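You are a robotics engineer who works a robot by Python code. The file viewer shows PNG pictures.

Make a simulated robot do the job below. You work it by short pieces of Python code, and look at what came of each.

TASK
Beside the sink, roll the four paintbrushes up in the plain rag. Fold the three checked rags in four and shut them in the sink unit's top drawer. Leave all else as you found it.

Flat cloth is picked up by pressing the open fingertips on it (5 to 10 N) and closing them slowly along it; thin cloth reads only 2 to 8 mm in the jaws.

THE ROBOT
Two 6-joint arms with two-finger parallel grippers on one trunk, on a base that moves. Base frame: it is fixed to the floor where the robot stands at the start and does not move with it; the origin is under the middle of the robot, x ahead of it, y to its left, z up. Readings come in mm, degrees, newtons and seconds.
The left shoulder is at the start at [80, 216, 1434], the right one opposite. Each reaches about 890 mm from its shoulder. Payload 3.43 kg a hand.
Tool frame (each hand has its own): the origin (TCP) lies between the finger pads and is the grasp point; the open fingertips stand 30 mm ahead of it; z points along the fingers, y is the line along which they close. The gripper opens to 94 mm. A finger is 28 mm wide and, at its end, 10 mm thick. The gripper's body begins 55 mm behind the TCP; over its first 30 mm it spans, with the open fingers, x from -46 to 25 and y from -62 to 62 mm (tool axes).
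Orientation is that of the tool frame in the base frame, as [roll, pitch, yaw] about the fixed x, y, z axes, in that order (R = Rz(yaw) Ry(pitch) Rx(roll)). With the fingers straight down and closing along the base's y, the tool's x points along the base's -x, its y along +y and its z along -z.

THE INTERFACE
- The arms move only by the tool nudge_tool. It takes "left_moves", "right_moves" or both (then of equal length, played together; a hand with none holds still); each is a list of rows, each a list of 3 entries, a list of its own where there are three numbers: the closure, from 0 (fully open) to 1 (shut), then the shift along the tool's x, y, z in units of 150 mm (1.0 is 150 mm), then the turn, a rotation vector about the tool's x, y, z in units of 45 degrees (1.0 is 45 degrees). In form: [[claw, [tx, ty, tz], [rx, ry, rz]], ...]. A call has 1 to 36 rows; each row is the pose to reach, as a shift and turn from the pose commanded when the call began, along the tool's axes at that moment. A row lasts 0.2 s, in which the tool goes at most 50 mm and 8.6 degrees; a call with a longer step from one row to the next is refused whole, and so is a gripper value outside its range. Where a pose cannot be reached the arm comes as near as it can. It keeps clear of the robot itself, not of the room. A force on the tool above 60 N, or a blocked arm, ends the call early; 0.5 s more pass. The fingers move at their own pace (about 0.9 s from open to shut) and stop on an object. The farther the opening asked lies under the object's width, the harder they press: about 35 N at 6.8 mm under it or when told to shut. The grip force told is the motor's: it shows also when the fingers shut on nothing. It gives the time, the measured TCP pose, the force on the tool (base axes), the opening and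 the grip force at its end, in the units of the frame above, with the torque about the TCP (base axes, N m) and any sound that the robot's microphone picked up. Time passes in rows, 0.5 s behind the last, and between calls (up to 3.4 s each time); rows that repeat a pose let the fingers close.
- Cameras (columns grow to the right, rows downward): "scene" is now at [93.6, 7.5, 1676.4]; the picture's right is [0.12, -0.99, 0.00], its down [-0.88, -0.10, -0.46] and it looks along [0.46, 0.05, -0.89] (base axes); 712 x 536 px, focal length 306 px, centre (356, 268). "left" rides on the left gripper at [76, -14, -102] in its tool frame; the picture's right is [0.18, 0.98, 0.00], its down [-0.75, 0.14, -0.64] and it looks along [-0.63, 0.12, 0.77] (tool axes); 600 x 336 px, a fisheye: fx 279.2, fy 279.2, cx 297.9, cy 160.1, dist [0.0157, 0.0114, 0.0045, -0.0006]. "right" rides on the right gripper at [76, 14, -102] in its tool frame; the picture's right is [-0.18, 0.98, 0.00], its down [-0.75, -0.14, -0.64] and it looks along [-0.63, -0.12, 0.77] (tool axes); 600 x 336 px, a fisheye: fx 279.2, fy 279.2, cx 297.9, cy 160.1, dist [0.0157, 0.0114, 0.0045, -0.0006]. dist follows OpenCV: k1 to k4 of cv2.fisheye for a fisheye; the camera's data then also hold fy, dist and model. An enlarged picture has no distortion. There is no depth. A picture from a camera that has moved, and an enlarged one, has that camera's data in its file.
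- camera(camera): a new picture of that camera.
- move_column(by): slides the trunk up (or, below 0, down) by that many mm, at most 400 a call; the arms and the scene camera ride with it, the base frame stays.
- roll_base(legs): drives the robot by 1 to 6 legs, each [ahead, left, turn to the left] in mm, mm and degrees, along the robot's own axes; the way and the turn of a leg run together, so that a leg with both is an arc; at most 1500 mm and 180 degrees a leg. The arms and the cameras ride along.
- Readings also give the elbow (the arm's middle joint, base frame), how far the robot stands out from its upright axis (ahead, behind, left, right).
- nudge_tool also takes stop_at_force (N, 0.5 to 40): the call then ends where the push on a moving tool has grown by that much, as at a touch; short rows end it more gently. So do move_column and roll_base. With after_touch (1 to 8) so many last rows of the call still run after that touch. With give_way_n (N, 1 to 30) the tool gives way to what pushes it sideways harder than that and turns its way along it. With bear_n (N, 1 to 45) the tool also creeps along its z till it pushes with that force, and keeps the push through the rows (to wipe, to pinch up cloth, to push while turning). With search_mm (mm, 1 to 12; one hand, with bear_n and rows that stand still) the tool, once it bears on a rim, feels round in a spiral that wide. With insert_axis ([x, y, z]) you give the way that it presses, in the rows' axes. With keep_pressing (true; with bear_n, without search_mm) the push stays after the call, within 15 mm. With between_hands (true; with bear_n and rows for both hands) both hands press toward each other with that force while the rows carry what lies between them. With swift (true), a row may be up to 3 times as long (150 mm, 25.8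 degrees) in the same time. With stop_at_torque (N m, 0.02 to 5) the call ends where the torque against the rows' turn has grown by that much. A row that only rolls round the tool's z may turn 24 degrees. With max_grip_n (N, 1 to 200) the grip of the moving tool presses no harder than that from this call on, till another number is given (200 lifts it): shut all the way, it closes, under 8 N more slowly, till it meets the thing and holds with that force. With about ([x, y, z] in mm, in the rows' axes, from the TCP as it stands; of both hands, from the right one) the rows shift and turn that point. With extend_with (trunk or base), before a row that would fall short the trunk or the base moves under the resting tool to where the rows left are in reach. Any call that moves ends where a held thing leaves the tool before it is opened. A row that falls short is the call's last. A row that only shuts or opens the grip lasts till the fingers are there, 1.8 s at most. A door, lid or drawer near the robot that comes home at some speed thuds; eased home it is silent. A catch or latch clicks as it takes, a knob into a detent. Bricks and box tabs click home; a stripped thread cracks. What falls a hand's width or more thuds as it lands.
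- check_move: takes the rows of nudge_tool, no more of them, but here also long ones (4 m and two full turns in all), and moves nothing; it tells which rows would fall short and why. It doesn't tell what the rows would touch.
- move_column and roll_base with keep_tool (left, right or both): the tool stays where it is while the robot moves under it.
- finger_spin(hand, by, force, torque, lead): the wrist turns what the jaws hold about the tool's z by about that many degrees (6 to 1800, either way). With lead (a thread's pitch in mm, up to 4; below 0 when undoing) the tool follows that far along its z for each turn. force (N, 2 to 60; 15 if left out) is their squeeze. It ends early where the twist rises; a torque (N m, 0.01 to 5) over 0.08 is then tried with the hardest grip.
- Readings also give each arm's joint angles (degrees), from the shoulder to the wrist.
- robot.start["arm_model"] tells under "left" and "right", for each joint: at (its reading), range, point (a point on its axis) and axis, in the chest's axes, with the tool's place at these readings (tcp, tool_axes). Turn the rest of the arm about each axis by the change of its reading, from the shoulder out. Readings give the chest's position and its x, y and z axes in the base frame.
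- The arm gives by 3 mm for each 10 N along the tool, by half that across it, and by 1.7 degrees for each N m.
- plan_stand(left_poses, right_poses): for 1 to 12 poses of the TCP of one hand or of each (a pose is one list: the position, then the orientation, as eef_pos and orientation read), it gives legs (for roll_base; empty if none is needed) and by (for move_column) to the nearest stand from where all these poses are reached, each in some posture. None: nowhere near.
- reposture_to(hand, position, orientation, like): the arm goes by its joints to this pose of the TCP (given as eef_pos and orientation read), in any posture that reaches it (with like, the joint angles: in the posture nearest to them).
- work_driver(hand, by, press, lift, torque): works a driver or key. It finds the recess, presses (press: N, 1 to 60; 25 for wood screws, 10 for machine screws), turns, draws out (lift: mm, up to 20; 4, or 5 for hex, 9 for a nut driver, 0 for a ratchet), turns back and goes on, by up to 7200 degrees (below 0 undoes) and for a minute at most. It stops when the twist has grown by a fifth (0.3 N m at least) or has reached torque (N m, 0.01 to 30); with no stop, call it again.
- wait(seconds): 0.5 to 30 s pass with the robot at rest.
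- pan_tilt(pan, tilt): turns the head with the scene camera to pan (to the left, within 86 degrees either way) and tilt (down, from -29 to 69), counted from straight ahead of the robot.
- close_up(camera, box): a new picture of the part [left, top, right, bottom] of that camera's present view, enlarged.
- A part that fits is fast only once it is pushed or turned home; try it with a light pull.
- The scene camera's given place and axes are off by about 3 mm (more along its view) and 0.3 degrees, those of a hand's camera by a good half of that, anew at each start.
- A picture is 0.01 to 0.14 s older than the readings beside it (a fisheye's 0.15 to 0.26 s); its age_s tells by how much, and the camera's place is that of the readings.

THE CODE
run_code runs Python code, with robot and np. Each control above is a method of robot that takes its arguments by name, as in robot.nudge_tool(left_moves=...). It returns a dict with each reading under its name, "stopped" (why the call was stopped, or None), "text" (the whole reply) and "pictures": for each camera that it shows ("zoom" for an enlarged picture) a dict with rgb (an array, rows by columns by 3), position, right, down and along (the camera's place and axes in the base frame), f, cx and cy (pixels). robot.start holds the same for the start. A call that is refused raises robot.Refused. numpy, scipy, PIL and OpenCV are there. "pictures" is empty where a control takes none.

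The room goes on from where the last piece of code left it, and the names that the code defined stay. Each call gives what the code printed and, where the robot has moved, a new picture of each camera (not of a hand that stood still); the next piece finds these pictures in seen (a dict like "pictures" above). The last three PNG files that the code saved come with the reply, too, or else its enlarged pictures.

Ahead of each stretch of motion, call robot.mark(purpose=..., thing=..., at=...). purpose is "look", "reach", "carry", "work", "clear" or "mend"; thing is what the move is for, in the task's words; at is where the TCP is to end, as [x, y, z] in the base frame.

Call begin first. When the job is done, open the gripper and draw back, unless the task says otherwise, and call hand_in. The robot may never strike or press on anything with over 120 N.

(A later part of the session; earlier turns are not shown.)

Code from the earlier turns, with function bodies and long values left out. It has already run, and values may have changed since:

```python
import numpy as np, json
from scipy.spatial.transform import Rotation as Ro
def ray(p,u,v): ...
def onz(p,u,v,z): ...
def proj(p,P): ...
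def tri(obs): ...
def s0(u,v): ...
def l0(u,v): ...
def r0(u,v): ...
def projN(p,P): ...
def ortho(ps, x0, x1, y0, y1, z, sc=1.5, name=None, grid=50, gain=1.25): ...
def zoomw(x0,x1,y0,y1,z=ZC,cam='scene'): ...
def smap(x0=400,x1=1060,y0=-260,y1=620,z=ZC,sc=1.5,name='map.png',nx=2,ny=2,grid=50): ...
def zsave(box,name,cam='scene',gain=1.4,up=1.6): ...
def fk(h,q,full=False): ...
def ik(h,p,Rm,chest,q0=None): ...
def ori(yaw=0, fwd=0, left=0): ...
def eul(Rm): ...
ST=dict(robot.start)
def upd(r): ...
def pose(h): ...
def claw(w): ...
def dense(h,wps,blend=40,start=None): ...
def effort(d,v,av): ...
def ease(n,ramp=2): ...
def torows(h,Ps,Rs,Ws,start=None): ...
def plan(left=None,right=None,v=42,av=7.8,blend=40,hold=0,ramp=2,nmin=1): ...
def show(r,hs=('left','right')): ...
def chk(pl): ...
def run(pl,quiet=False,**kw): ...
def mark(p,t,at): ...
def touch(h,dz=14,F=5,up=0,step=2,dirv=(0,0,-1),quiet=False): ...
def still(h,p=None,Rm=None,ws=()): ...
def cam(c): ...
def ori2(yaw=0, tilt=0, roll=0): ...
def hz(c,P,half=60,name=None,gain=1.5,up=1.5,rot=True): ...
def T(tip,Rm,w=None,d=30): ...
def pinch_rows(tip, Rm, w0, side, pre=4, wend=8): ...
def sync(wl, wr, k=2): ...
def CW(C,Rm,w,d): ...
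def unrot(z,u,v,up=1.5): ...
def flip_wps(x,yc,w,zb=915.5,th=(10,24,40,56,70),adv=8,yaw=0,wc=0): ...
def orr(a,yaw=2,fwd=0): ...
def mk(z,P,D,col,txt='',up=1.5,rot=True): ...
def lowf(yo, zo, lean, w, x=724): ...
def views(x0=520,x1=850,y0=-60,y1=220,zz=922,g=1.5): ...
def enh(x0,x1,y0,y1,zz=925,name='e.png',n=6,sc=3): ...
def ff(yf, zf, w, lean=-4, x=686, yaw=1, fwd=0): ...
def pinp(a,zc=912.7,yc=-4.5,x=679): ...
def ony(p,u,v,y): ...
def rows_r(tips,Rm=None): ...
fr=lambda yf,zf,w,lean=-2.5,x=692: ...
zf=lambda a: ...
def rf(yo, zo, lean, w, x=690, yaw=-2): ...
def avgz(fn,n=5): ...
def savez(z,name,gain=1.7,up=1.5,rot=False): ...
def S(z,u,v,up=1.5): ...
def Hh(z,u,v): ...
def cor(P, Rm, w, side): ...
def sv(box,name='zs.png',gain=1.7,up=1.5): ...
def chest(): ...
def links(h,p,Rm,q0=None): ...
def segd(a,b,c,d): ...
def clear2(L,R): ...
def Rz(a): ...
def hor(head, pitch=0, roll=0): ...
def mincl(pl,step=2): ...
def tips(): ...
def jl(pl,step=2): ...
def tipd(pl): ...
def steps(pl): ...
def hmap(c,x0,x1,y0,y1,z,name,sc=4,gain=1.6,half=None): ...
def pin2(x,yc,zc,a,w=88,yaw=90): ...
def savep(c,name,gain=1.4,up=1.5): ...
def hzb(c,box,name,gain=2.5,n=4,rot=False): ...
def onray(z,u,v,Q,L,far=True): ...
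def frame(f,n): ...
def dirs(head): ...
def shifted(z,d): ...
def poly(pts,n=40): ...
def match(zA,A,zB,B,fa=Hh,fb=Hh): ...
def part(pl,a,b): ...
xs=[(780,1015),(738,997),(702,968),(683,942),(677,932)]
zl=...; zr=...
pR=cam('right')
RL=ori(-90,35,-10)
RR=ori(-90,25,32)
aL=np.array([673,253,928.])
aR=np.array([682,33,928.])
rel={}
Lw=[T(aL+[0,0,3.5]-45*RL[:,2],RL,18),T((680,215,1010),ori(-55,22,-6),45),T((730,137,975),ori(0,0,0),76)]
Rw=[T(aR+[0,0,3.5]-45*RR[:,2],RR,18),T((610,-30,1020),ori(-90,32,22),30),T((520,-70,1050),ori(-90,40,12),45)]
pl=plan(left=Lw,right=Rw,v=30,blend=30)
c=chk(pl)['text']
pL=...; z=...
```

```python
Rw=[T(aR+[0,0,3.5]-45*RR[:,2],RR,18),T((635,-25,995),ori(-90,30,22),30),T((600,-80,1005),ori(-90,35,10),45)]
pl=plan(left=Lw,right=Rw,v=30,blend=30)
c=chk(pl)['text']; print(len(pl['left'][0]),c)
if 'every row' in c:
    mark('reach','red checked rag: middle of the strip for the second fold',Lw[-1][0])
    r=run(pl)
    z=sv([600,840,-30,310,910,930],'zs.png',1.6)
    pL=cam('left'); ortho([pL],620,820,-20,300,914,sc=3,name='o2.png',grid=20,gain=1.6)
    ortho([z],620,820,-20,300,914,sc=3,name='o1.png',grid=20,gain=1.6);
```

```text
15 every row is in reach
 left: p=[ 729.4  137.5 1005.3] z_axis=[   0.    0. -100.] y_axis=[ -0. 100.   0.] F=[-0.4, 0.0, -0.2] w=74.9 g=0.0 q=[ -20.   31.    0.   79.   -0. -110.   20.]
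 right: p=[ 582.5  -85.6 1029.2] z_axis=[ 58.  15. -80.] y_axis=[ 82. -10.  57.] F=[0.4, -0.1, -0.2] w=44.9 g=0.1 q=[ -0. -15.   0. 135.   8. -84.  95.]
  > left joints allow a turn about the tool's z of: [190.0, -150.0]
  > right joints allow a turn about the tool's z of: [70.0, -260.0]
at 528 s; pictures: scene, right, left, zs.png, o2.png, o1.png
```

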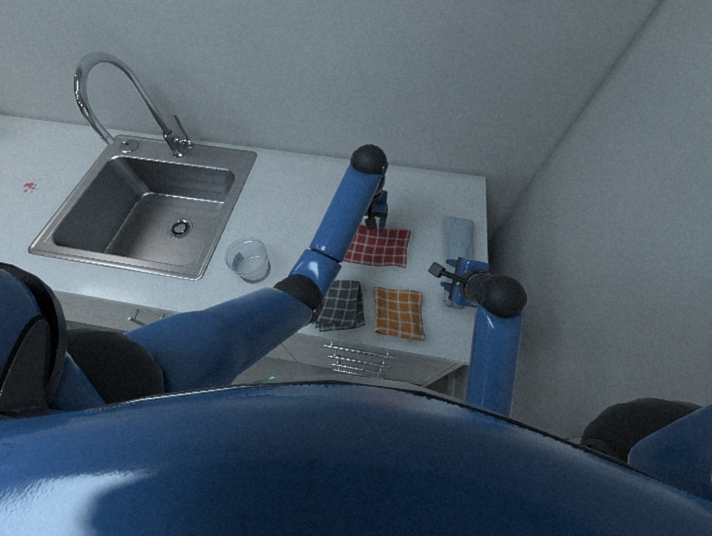

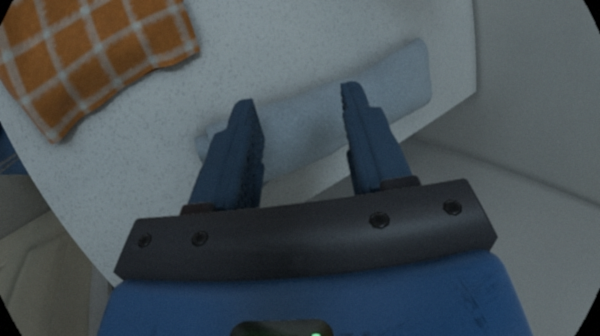

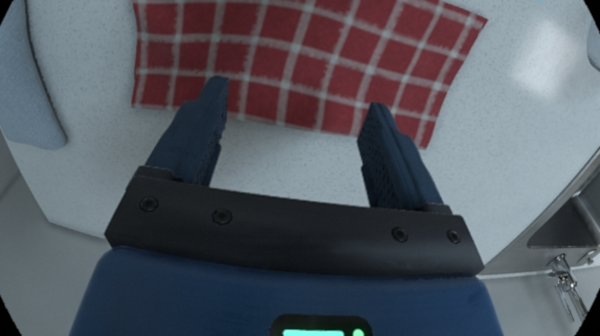

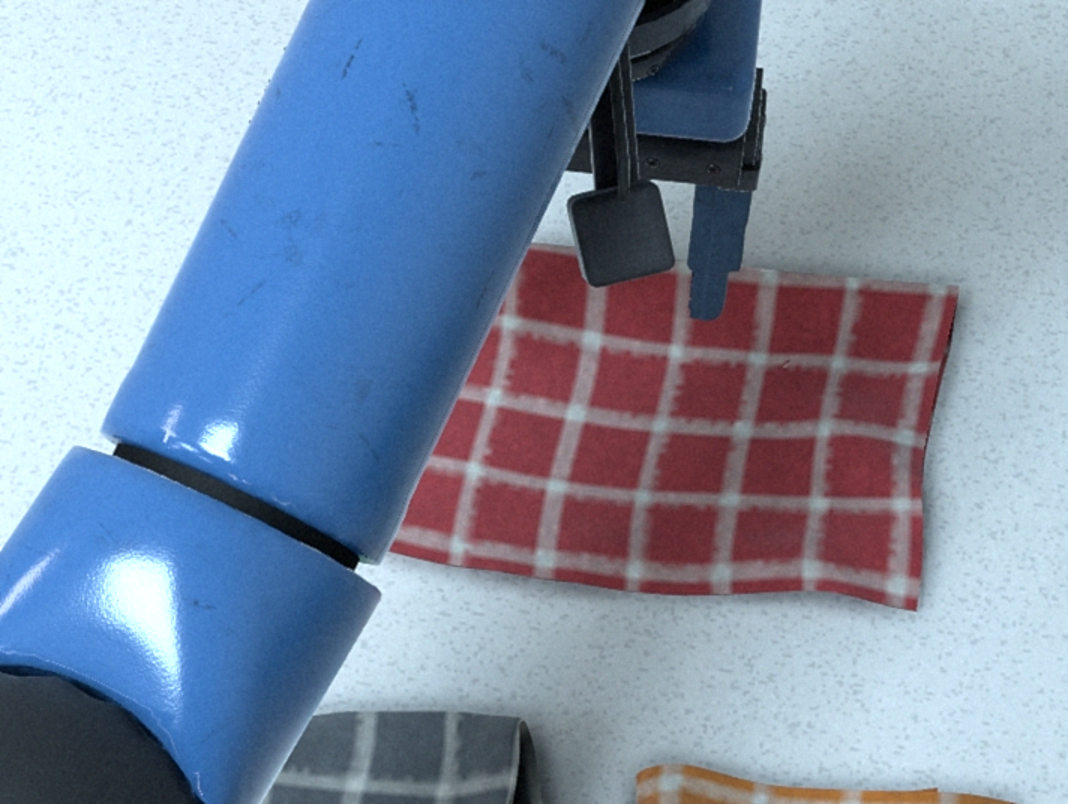

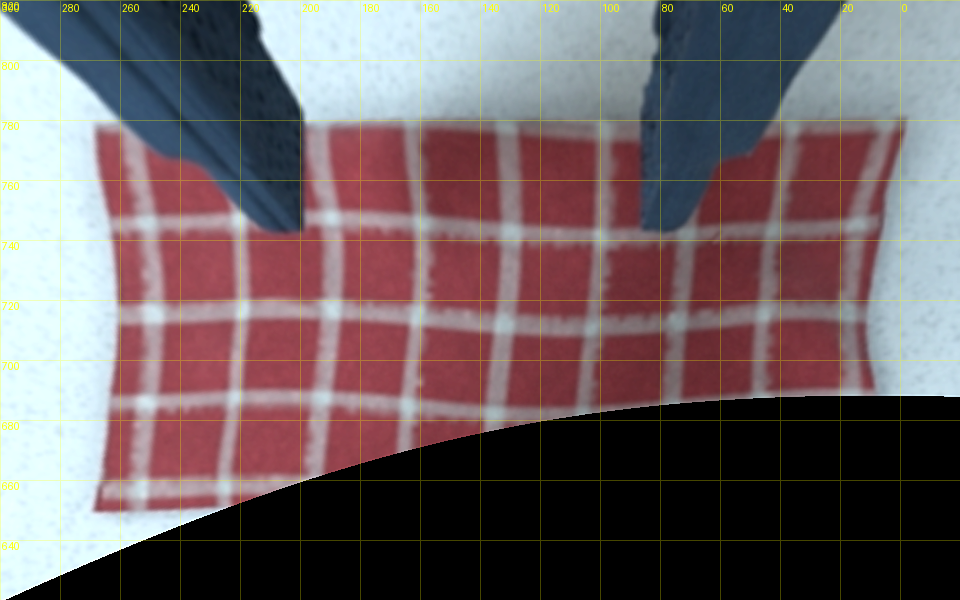

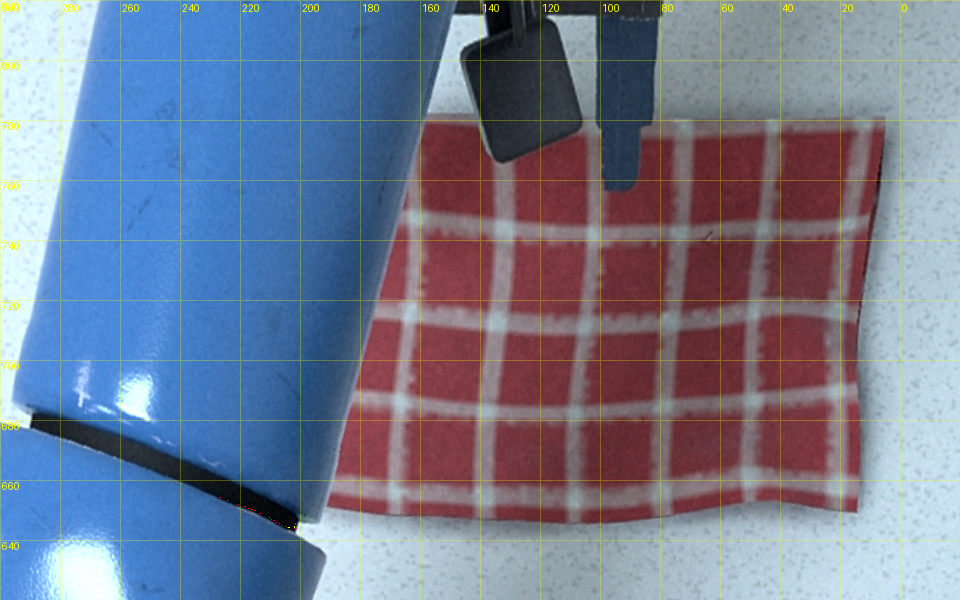

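```python
Rp=ori(-2,0,0); tp=np.array([727,133.5,916.5])
mark('reach','red checked rag: pinch the middle of the strip',T(tp,Rp)[0])
r=run(plan(left=[T(tp,Rp,76)],v=18),quiet=True)
ws=[76]*3+list(np.arange(71,10,-5.))+[0,0]
r=run({'left':([T(tp,Rp)[0]]*len(ws),[Rp]*len(ws),[float(w) for w in ws])},bear_n=9,max_grip_n=25)
print(tips())
zl=hz('left',tips()[0],130,'zl.png'); zr=hz('right',tips()[0],80,'zr.png')
```

```text
left: p=[727.2 133.5 942. ] z_axis=[   1.   -1. -100.] y_axis=[  3. 100.  -1.] F=[0.2, 0.9, 10.2] w=3.8 g=21.4 q=[-20.  29.   0.  71.   0. -99.  18.]
  > left joints allow a turn about the tool's z of: [190.0, -150.0]
[array([727.5, 133.3, 912. ]), array([ 599.2,  -80.8, 1005.6])]
at 536 s; pictures: scene, left, zl.png, zr.png
```

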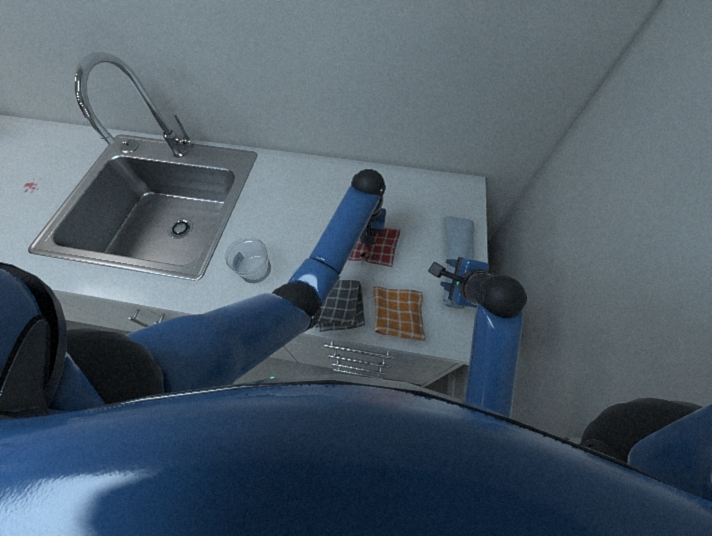

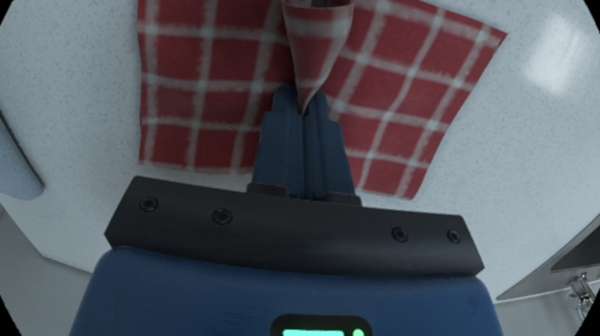

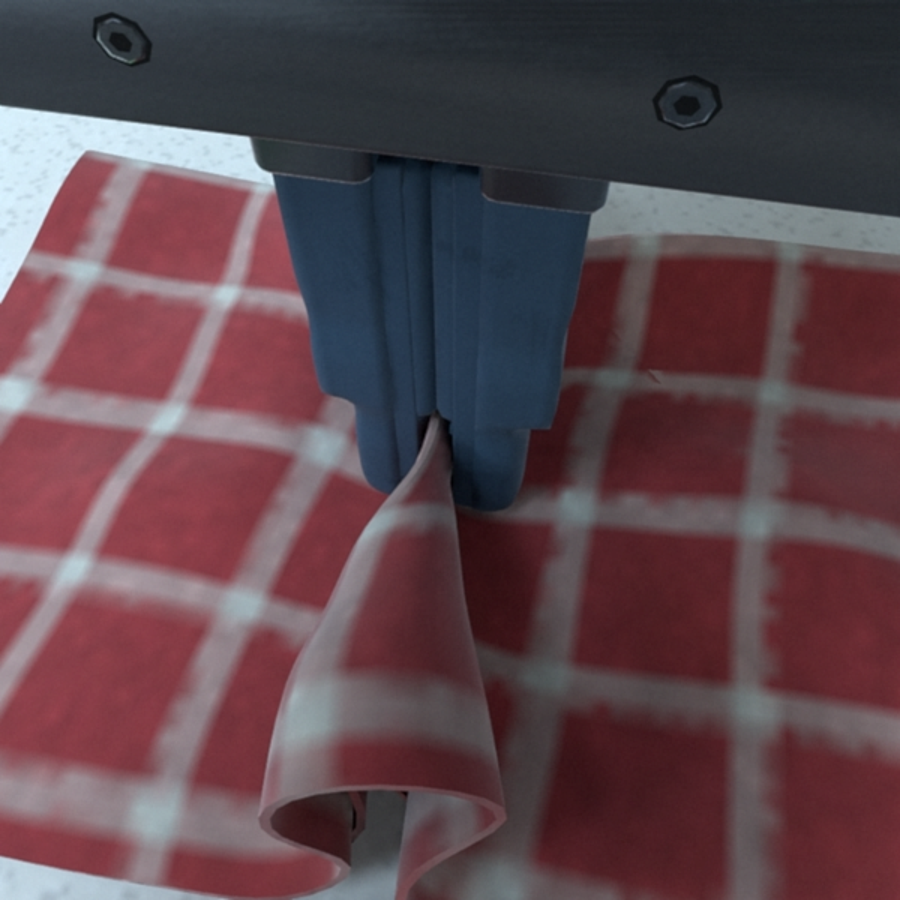

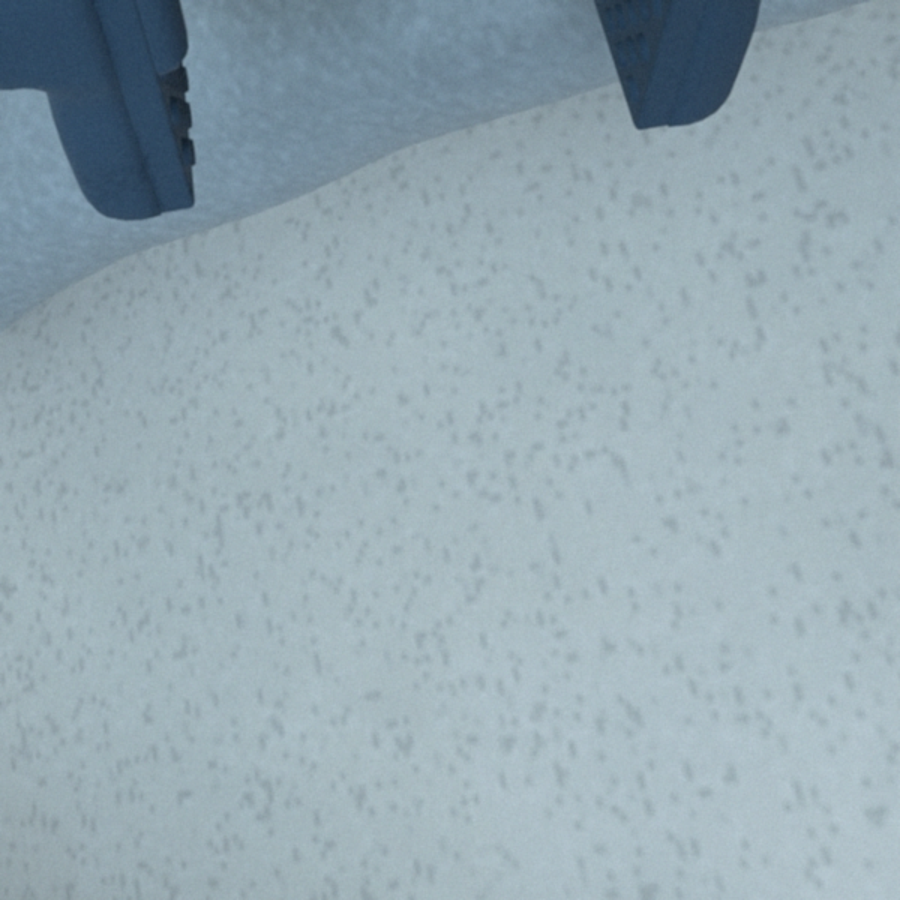

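```python
Lw=[T((727,133.5,985),Rp,0),T((722,140,1035),Rp,0),T((680,200,1060),ori(0,0,0),0)]
pl=plan(left=Lw,v=22,blend=30)
c=chk(pl)['text']; print(len(pl['left'][0]),c)
if 'every row' in c:
    mark('work','red checked rag: second fold, lift by the middle',Lw[-1][0])
    r=run(pl)
    print(r['text'])
    z=sv([580,780,100,300,930,1080],'zs.png',1.6)
    pL=savep('left','pl.png')
```

```text
11 left hand would fall short: row 6, 7, 8, 9, 10, 11 (row 6: joint 5 at its end (1 is at the shoulder); short by 11.0 mm and 0.0 degrees; no clear posture reaches the last pose from here; it does with the base -141.0 mm ahead and -141.0 to the left; it does with the tool turned by [21.0, -21.0, 0.0] degrees about the base axes; with extend_with the robot looks for a place from which the rows are in reach)
at 536 s; pictures: scene
```

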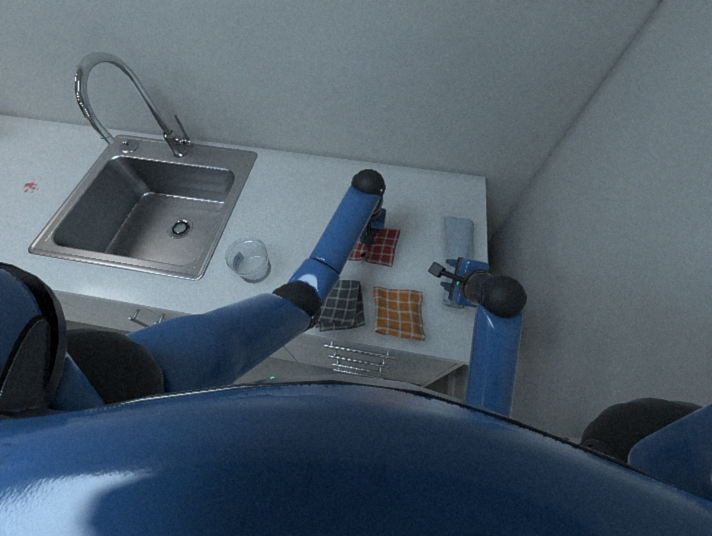

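```python
ST.pop('pictures',None)
zH=sv([400,470,-200,420,560,910],'zs.png',2.0)
def reach(h,tip,Rm,ch,q0=None):
    p=T(tip,Rm)[0]
    best=None
    for q in ([q0] if q0 is not None else [])+[ST[h+'_joint angles'],[0,-20,0,90,0,-70,0],[0,-40,0,110,0,-30,90 if h=='right' else -90]]:
        qq,e=ik(h,p,Rm,np.array(ch,float),q)
        if best is None or e<best[1]-.3: best=(qq,e)
    return np.round(best[0]),round(float(best[1]),1)
for cz in(1507,1427,1350,1280):
  for bx in(-80,):
    ch=(bx,99,cz); print('chest',ch)
    for fw in(45,60,75):
        for x in(430,160):
            print('  handle fwd',fw,x,reach('right',(x+15,100,790),ori(-90,fw,0),ch))
    print('  rag pick L',reach('left',(570,190,915),ori(0,0,0),ch),reach('left',(560,190,990),ori(0,10,0),ch))
    print('  drawer L',reach('left',(300,280,760),ori(0,0,0),ch),reach('left',(300,440,900),ori(0,0,0),ch),reach('left',(300,230,765),ori(0,0,25),ch))
```

```text
chest (-80, 99, 1507)
  handle fwd 45 430 (array([-38.,  11.,   0.,  46., -56., -32., 170.]), 0.0)
  handle fwd 45 160 (array([-74., -16.,   0.,  84., -37., -61., 172.]), 53.2)
  handle fwd 60 430 (array([-42.,  18.,   0.,  21.,  73.,  37.,  45.]), 0.0)
  handle fwd 60 160 (array([-97.,  -5.,   0.,  55., 118.,  76.,  39.]), 0.0)
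  handle fwd 75 430 (array([-43.,  20.,   0.,  12.,  56.,  48.,  62.]), 31.3)
  handle fwd 75 160 (array([-103.,   13.,    0.,   12.,  108.,   81.,   65.]), 6.5)
  rag pick L (array([-12.,  53.,   0.,  12.,   0., -65.,  12.]), 0.2) (array([-13.,  30.,   0.,  68.,  -2., -88.,  13.]), 0.0)
  drawer L (array([ -7.,  -3.,   0.,  72.,   0., -69.,   7.]), 0.0) (array([ 23.,  -5.,   0., 100.,  -0., -95., -23.]), 0.0) (array([-31.,   8.,   0.,  56., -22., -78.,  39.]), 0.0)
chest (-80, 99, 1427)
  handle fwd 45 430 (array([-38.,   3.,   0.,  74., -38., -45., 148.]), 0.0)
  handle fwd 45 160 (array([-79., -20.,   0.,  99., -39., -74., 172.]), 35.3)
  handle fwd 60 430 (array([-42.,   2.,   0.,  65., 110.,  38.,  -0.]), 0.0)
  handle fwd 60 160 (array([-97., -15.,   0.,  82., 120.,  85.,  24.]), 0.0)
  handle fwd 75 430 (array([-45.,   6.,   0.,  47.,  73.,  45.,  37.]), 0.0)
  handle fwd 75 160 (array([-103.,   -8.,    0.,   63.,  110.,   92.,   37.]), 0.0)
  rag pick L (array([-12.,  41.,   0.,  51.,   0., -92.,  12.]), 0.0) (array([ -13.,   32.,    0.,   79.,   -2., -102.,   13.]), 0.0)
  drawer L (array([ -7.,  -7.,   0.,  92.,   0., -84.,   7.]), 0.0) (array([  23.,   -4.,    0.,  113.,   -0., -110.,  -23.]), 0.0) (array([-31.,   1.,   0.,  80., -21., -94.,  32.]), 0.0)
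chest (-80, 99, 1350)
  handle fwd 45 430 (array([-38.,  -0.,   0.,  91., -31., -57., 137.]), 0.0)
  handle fwd 45 160 (array([-84., -22.,   0., 112., -42., -87., 172.]), 16.3)
  handle fwd 60 430 (array([-42.,  -4.,   0.,  86., -55., -45., 159.]), 0.0)
  handle fwd 60 160 (array([-89., -21.,   0., 108., -53., -88., 172.]), 48.8)
  handle fwd 75 430 (array([-45.,  -3.,   0.,  75.,  92.,  43.,  11.]), 0.0)
  handle fwd 75 160 (array([-103.,  -16.,    0.,   87.,  109.,   97.,   22.]), 0.0)
  rag pick L (array([ -12.,   41.,    0.,   64.,    0., -105.,   12.]), 0.0) (array([ -13.,   37.,    0.,   86.,   -3., -113.,   12.]), 0.0)
  drawer L (array([ -7.,  -9.,   0., 107.,   0., -98.,   7.]), 0.0) (array([  23.,   -4.,    0.,  125.,   -0., -115.,  -23.]), 26.2) (array([ -31.,   -1.,    0.,   96.,  -22., -107.,   27.]), 0.0)
chest (-80, 99, 1280)
  handle fwd 45 430 (array([-38.,  -0.,   0., 104., -28., -68., 130.]), 0.0)
  handle fwd 45 160 (array([-88., -22.,   0., 123., -45., -96., 170.]), 0.0)
  handle fwd 60 430 (array([-42.,  -5.,   0., 100., -46., -53., 146.]), 0.0)
  handle fwd 60 160 (array([-94., -21.,   0., 117., -57., -97., 172.]), 23.9)
  handle fwd 75 430 (array([-45.,  -7.,   0.,  92., -74., -45., 172.]), 0.2)
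  handle fwd 75 160 (array([-103.,  -20.,    0.,  103.,  107.,  101.,   10.]), 0.0)
  rag pick L (array([ -12.,   45.,    0.,   71.,    0., -115.,   12.]), 1.0) (array([ -14.,   40.,    0.,   90.,   -3., -115.,   12.]), 26.7)
  drawer L (array([  -7.,   -7.,    0.,  118.,    0., -111.,    7.]), 0.0) (array([  23.,   -5.,    0.,  135.,   -0., -115.,  -23.]), 63.6) (array([ -31.,   -2.,    0.,  108.,  -24., -115.,   22.]), 13.0)
at 536 s; pictures: zs.png
```

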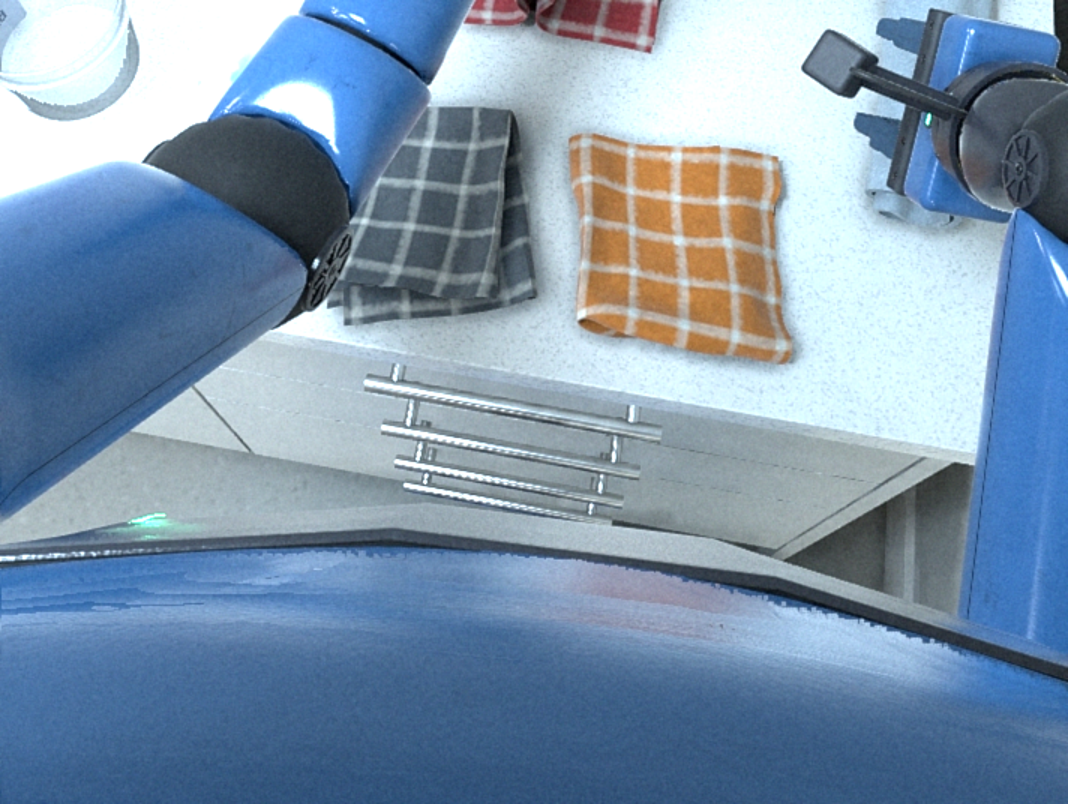

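```python
Lw=[T((727,133.5,980),Rp,0),T((722,138,1025),ori(-1,8,0),0),T((690,190,1050),ori(0,16,-4),0)]
pl=plan(left=Lw,v=20,blend=30)
c=chk(pl)['text']; print(len(pl['left'][0]),c)
if 'every row' in c:
    mark('work','red checked rag: second fold, lift by the middle',Lw[-1][0])
    r=run(pl)
    z=sv([580,800,80,300,930,1080],'zs.png',1.6)
    pL=savep('left','pl.png')
```

```text
11 every row is in reach
 left: p=[ 682.9  191.7 1074.9] z_axis=[ 26.  -6. -96.] y_axis=[ -0. 100.  -7.] F=[0.6, 0.0, 1.2] w=3.6 g=21.7 q=[ -16.   18.    0.  112.   -1. -115.   16.]
  > left joints allow a turn about the tool's z of: [180.0, -150.0]
at 540 s; pictures: scene, left, zs.png, pl.png
```

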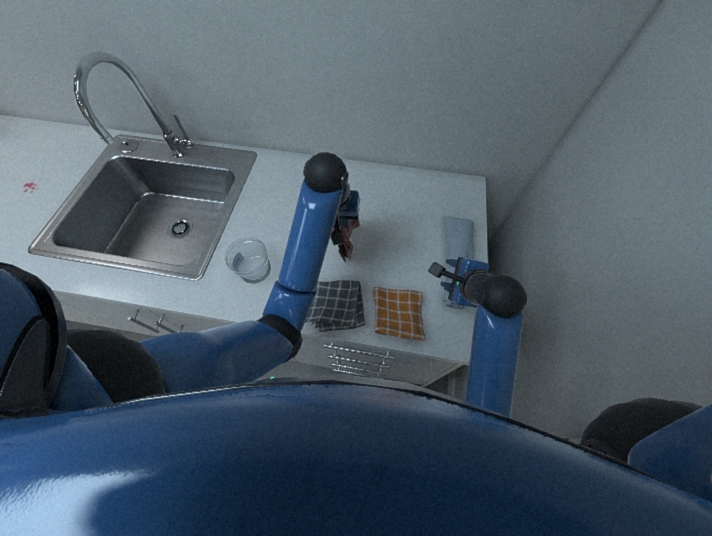

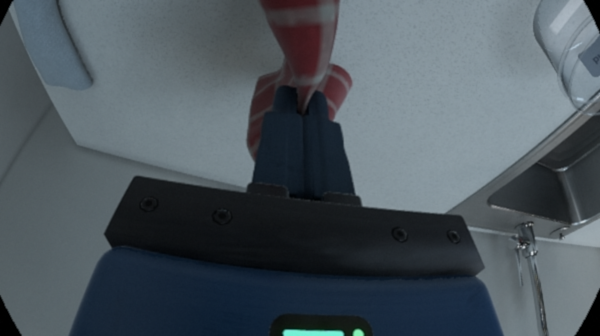

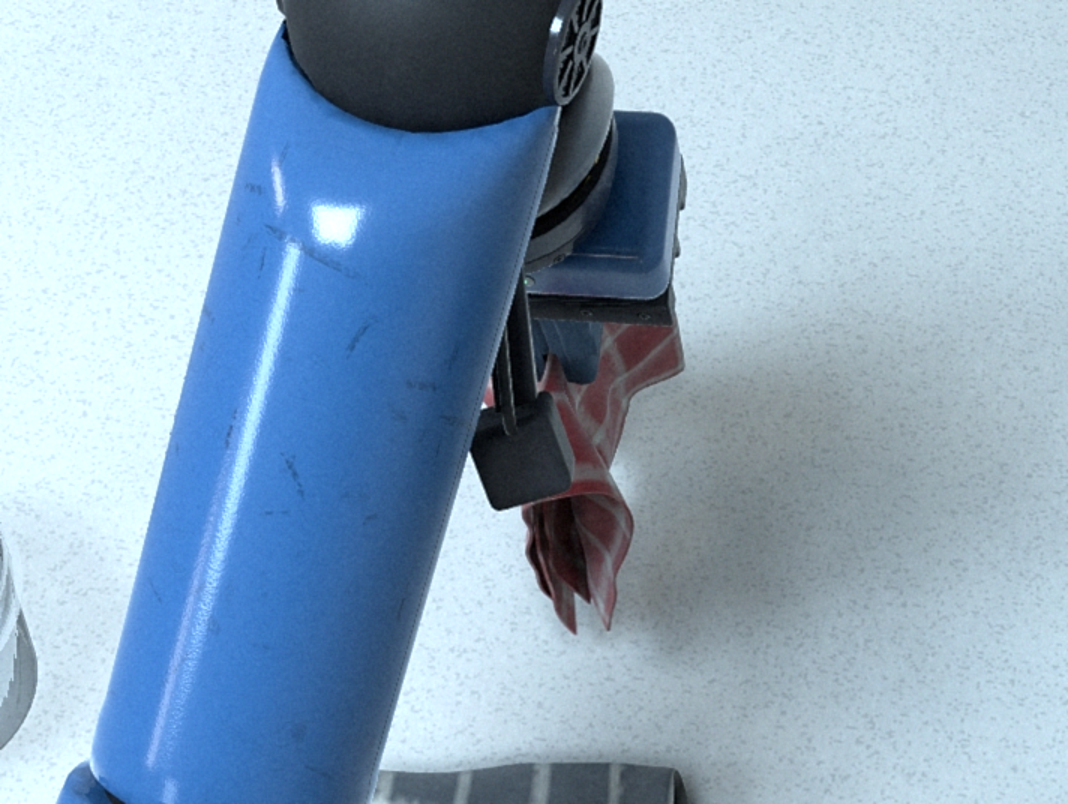

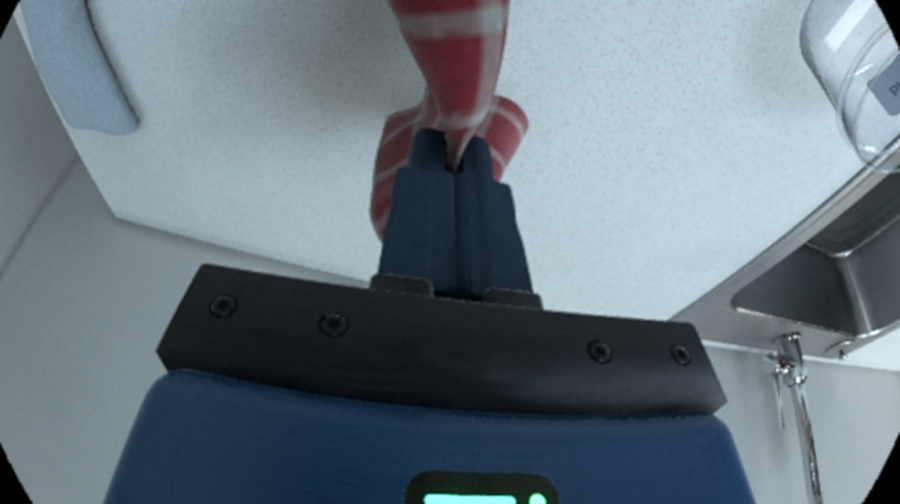

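```python
def HR(fw,phi,yaw=-90,hd=-3):
    R0=Rz(hd)@ori(yaw,fw,0)
    ax=R0[:,1]*np.sign(R0[2,1])   # closing axis, pointing up
    return Ro.from_rotvec(np.radians(phi)*ax).as_matrix()@R0
def rel2now(P,stand): return np.array(P,float)-np.array(stand,float)+chest()
stand=(-100,200,1467)
for yaw in(-90,90):
  for (f0,p0,f1,p1) in[(60,0,60,0),(55,20,55,20),(55,15,40,15),(55,25,40,25),(55,0,35,0)]:
    q=None;out=[]
    for s in np.linspace(0,1,4):
        Rm=HR(f0+(f1-f0)*s,p0+(p1-p0)*s,yaw); bar=np.array([425-255*s,110+13*s,800])
        q,e=reach('right',bar+14*Rm[:,2],Rm,stand,q if q is not None else [-30,0,0,70,-30,-45,(140 if yaw==-90 else -40)]); out.append((q[[0,1,3,4,5,6]].astype(int).tolist(),e))
    print(yaw,(f0,p0,f1,p1),out)
```

```text
-90 (60, 0, 60, 0) [([-28, 0, 60, 97, 27, 9], 0.0), ([-40, -11, 71, 100, 37, 12], 0.0), ([-60, -19, 76, 105, 53, 20], 0.0), ([-90, -21, 78, 117, 77, 31], 0.0)]
-90 (55, 20, 55, 20) [([-12, -3, 65, 59, -9, 40], 0.0), ([-19, -15, 76, 31, -4, 72], 0.0), ([-34, -26, 82, 90, 11, 21], 0.0), ([-77, -32, 85, 102, 46, 35], 0.0)]
-90 (55, 15, 40, 15) [([-16, -3, 66, -9, -6, 110], 0.0), ([-23, -15, 80, -22, -14, 127], 0.0), ([-35, -25, 89, -35, -22, 150], 0.0), ([-57, -33, 96, -42, -35, 172], 5.8)]
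-90 (55, 25, 40, 25) [([-8, -2, 63, 79, -16, 18], 0.0), ([-12, -15, 78, 55, -16, 47], 0.0), ([-21, -26, 87, 32, -14, 75], 0.0), ([-43, -35, 94, -28, -15, 150], 0.0)]
-90 (55, 0, 35, 0) [([-27, -1, 64, -65, -27, 171], 0.0), ([-35, -12, 79, -50, -37, 162], 0.0), ([-48, -20, 89, -43, -49, 165], 0.0), ([-64, -26, 97, -36, -61, 172], 5.0)]
90 (60, 0, 60, 0) [([-28, 0, 60, -83, -27, 9], 0.0), ([-40, -11, 71, -80, -37, 12], 0.0), ([-60, -19, 76, -75, -53, 20], 0.0), ([-90, -21, 78, -63, -77, 31], 0.0)]
90 (55, 20, 55, 20) [([-12, -3, 65, 59, -9, -140], 0.0), ([-19, -15, 76, 31, -4, -109], 0.0), ([-34, -26, 82, 90, 11, -160], 0.0), ([-77, -32, 85, 102, 46, -145], 0.0)]
90 (55, 15, 40, 15) [([-16, -3, 66, -9, -6, -71], 0.0), ([-23, -15, 80, -22, -14, -53], 0.0), ([-35, -25, 89, -35, -22, -30], 0.0), ([-61, -33, 95, -46, -38, -1], 0.0)]
90 (55, 25, 40, 25) [([-8, -2, 63, 79, -16, -162], 0.0), ([-12, -15, 78, 55, -16, -133], 0.0), ([-21, -26, 87, 32, -14, -105], 0.0), ([-43, -35, 94, -27, -15, -30], 0.0)]
90 (55, 0, 35, 0) [([-27, -1, 64, -65, -27, -9], 0.0), ([-35, -12, 79, -50, -37, -18], 0.0), ([-48, -20, 89, -43, -49, -15], 0.0), ([-66, -26, 96, -38, -62, -5], 0.0)]
at 540 s; pictures: none, as the robot has not moved
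```

```python
pL0=pose('left')[0]
mark('carry','red checked rag to the top drawer; make room for the drawer',pL0+[-249,102,40])
r=upd(robot.move_column(by=40))
r=upd(robot.roll_base(legs=[[-249,103,0]],stop_at_force=20))
print(r['text'])
zH2=sv([400,470,-200,420,560,910],'zs.png',1.8)
print(tips())
```

```text
time: 546.4
left_eef_pos: [440.0, 299.5, 1114.4]
left_orientation: [-176.1, 15.3, -178.8]
left_force: [0.3, -0.6, -0.1]
left_ft_torque: [0.2, -0.03, 0.07]
left_grip_width: 3.6
left_grasp_force: 21.1
left_joint angles: [-15.4, 18.0, 0.0, 112.3, -0.7, -114.6, 15.8]
left_elbow: [130.0, 383.0, 1134.0]
right_eef_pos: [339.8, 22.2, 1069.2]
right_orientation: [144.8, -10.2, 90.3]
right_force: [0.8, -1.5, 0.8]
right_ft_torque: [0.02, 0.13, 0.1]
right_grip_width: 44.9
right_grasp_force: 0.0
right_joint angles: [-0.2, -15.2, 0.0, 135.0, 8.4, -84.2, 95.0]
right_elbow: [-72.0, -10.0, 1108.0]
trunk travel left (down, up): [-799.0, 41.0]
robot x, y, heading: [-90.1, 207.2, 0.1]
stands out: [560.0, 340.0, 340.0, 340.0]
chest position: [-92.8, 207.0, 1467.4]
chest axes: [[1.0, -0.0008, 0.0003], [0.0008, 1.0, -0.0005], [-0.0003, 0.0005, 1.0]]
head pan, tilt: [6.7, 62.5]
[array([ 447.9,  297.6, 1085.5]), array([ 357.1,   26.6, 1045.1])]
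at 546 s; pictures: scene, right, left, zs.png
```

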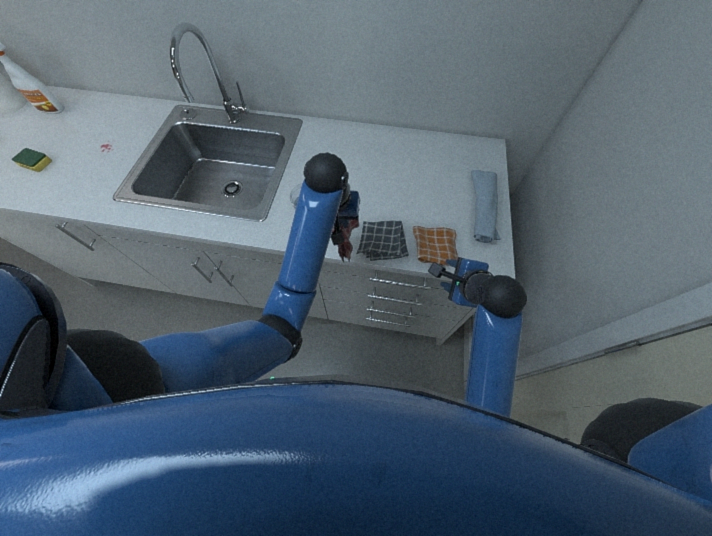

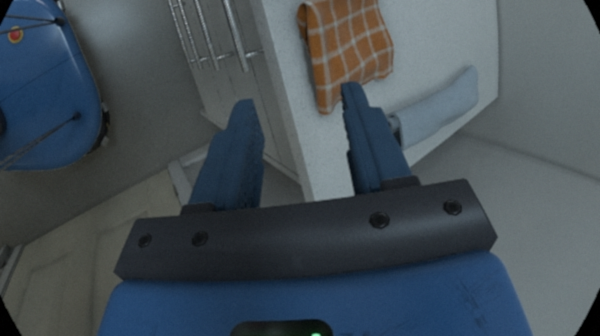

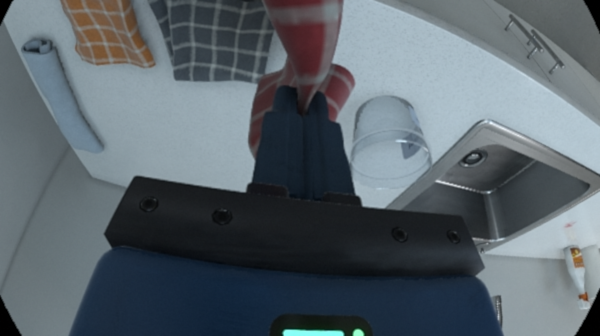

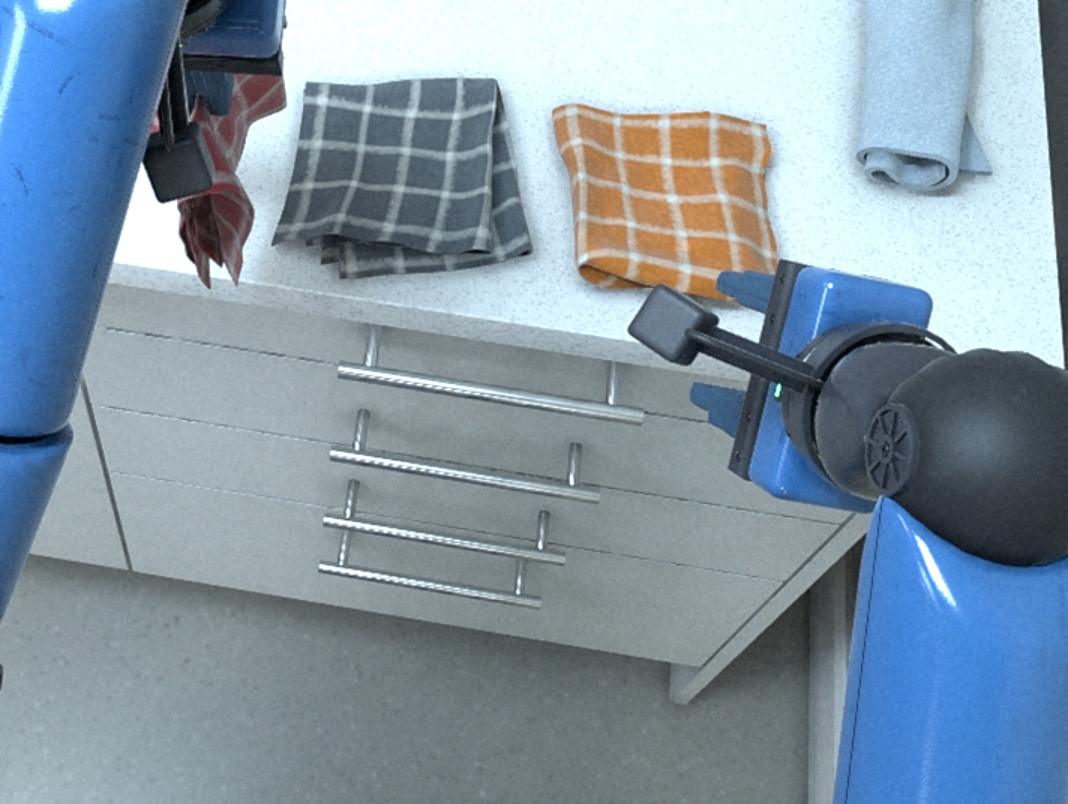

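```python
print('left end',tri([S(zH,364,383),S(zH2,338,371)]))
print('right end',tri([S(zH,661,434),S(zH2,643,416)]))
print('2nd left',tri([S(zH,381,429),S(zH2,331,454)]),'2nd right',tri([S(zH,640,472),S(zH2,599,496)]))
zs3=sv([400,470,0,240,720,900],'zs.png',1.8)
zr=hz('right',[425,60,800],70,'zr.png',1.8,rot=False)
```

```text
left end (array([435.8, 219.8, 798.6]), [0.5, 0.5])
right end (array([425.1,  19.8, 801.5]), [0.2, 0.2])
2nd left (array([433.4, 219.1, 660.2]), [0.4, 0.4]) 2nd right (array([426.7,  19.3, 651.4]), [0.1, 0.1])
at 546 s; pictures: zs.png, zr.png
```

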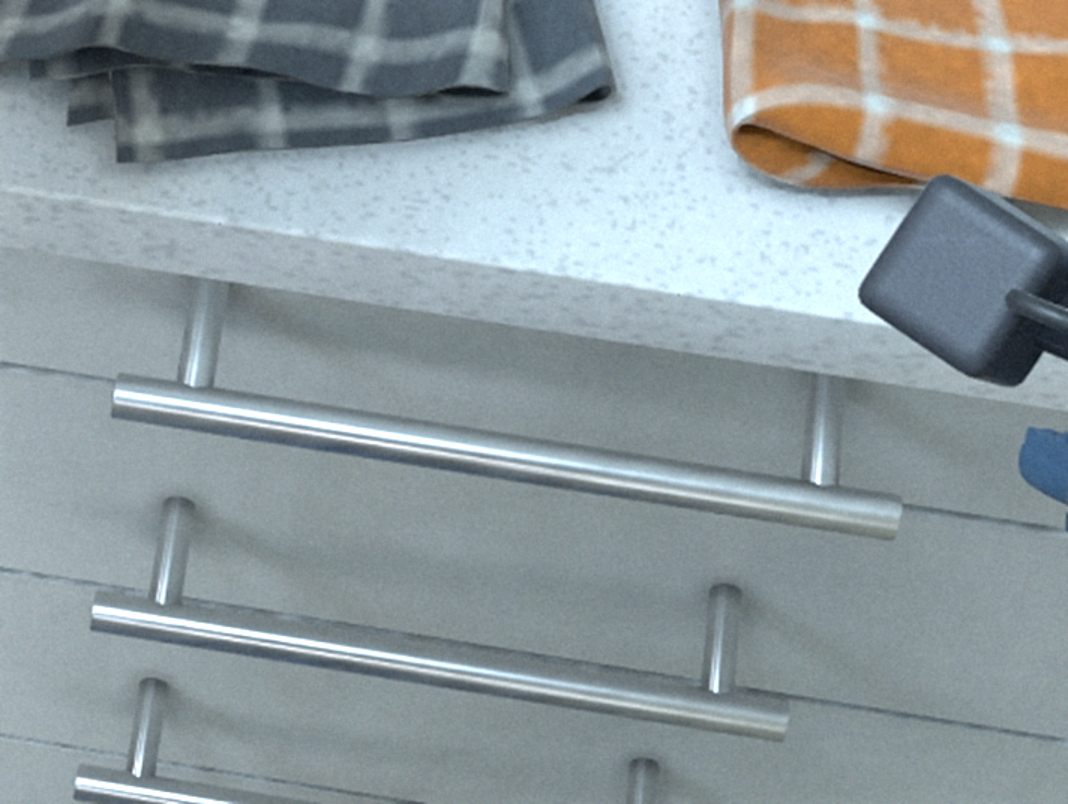

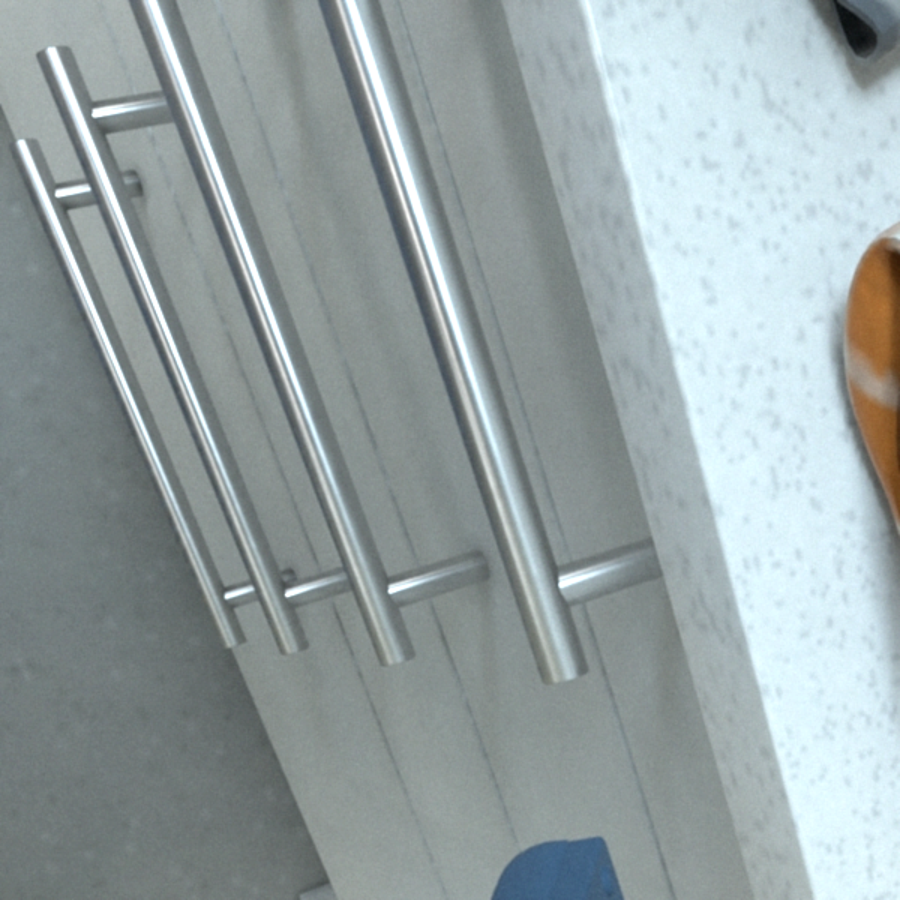

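```python
A=tri([S(zH,661,434),S(zs3,899,517),S(zr,565,676)]); print('right end',A)
print('2nd right',tri([S(zH,640,472),S(zs3,787,721),S(zr,398,660)]))
B=tri([S(zs3,724,594),S(zr,482,565)]); print('2nd post base',B)
print('2nd post at bar',tri([S(zs3,716,711),S(zr,374,597)]))
print('left end',onz(zs3,114/1.5,396/1.5,A[0][2]))
print('counter top edge',onz(zs3,400/1.5,248/1.5,910),onz(zs3,800/1.5,311/1.5,910),onz(zr,640/1.5,235/1.5,910),onz(zr,730/1.5,590/1.5,910))
def onx(p,u,v,x0,y0):
    o,d=ray(p,u,v); n=Rz(-3)@np.array([1,0,0.]); t=(np.array([x0,y0,0])-o)@n/(d@n); return o+t*d
print('counter lower edge',onx(zs3,400/1.5,310/1.5,430,150))
fx=B[0]
for nm,(u,v) in {'gap1 left':(107,329),'gap1 right':(838,522),'gap2 left':(103,406),'gap2 right':(783,581),'door gap':(88,400)}.items():
    print(nm,onx(zH2,u/1.5,v/1.5,fx[0],fx[1]))
print('bar dia',np.linalg.norm(onz(zr,541/1.5,678/1.5,800)-onz(zr,587/1.5,671/1.5,800)))
```

```text
right end (array([425.1,  18.8, 800.7]), [1.2, 0.5, 1.6])
2nd right (array([425.8,  18.5, 653.3]), [1.0, 0.7, 1.7])
2nd post base (array([471. ,  33.8, 633.9]), [1.2, 1.2])
2nd post at bar (array([427.1,  37.9, 651. ]), [1.2, 1.2])
left end [435.5 219.  800.7]
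counter top edge [428.3 156.8 910. ] [422.7  65.3 910. ] [425.7  95.1 910. ] [421.9  38.4 910. ]
counter lower edge [430.2 153.3 875.4]
gap1 left [489.7 391.  714.7]
gap1 right [ 459.7 -183.   569.7]
gap2 left [490.6 408.2 570.2]
gap2 right [ 459.6 -184.7  419.3]
door gap [491.3 420.  577.7]
bar dia 12.366730171386433
at 546 s; pictures: none, as the robot has not moved
```

```python
print(onz(zs3,724/1.5,594/1.5,652),onz(zr,482/1.5,565/1.5,652))
BAR=np.array([430.3,119,800.5]); DD=Rz(-3)@np.array([1.,0,0])
RH=HR(55,0,90)
Rw=[T((345,45,985),ori(-35,38,8),40),T((340,85,910),ori(30,46,3),36),T(BAR-70*RH[:,2],RH,34),T(BAR-28*RH[:,2],RH,34)]
pl=plan(right=Rw,v=32,blend=30)
c=chk(pl)['text']; print(len(pl['right'][0]),c)
pl2=plan(right=Rw+[T(BAR+16*RH[:,2],RH,34),T(BAR+16*RH[:,2]-260*DD,RH,34)],v=80,av=20,blend=5)
print(len(pl2['right'][0]),chk(pl2)['text'])
print(mincl(pl))
```

```text
[463.9  37.7 652. ] [464.3  34.5 652. ]
27 right hand would fall short: row 25, 26, 27 (row 25: joint 6 at its end (1 is at the shoulder); short by 5.0 mm and 112.0 degrees; another posture of the arm reaches the last pose; with extend_with the robot looks for a place from which the rows are in reach)
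16 right hand would fall short: row 11, 12, 13, 14, 15, 16 (row 11: joint 6 at its end (1 is at the shoulder); short by 13.0 mm and 111.0 degrees; no clear posture reaches the last pose from here; it does with the base 0.0 mm ahead and 100.0 to the left; it does with the tool turned by [2.0, 30.0, 0.0] degrees about the base axes; with extend_with the robot looks for a place from which the rows are in reach)
([188, 194, 211, 223, 224, 225, 220, 216, 211, 200, 194, 193, 200, 219, 219], array([ -15.,   18.,    0.,  112.,   -1., -115.,   16.]), array([-31.,  -8.,   0.,  76., -59., -33., -15.]))
at 546 s; pictures: scene
```

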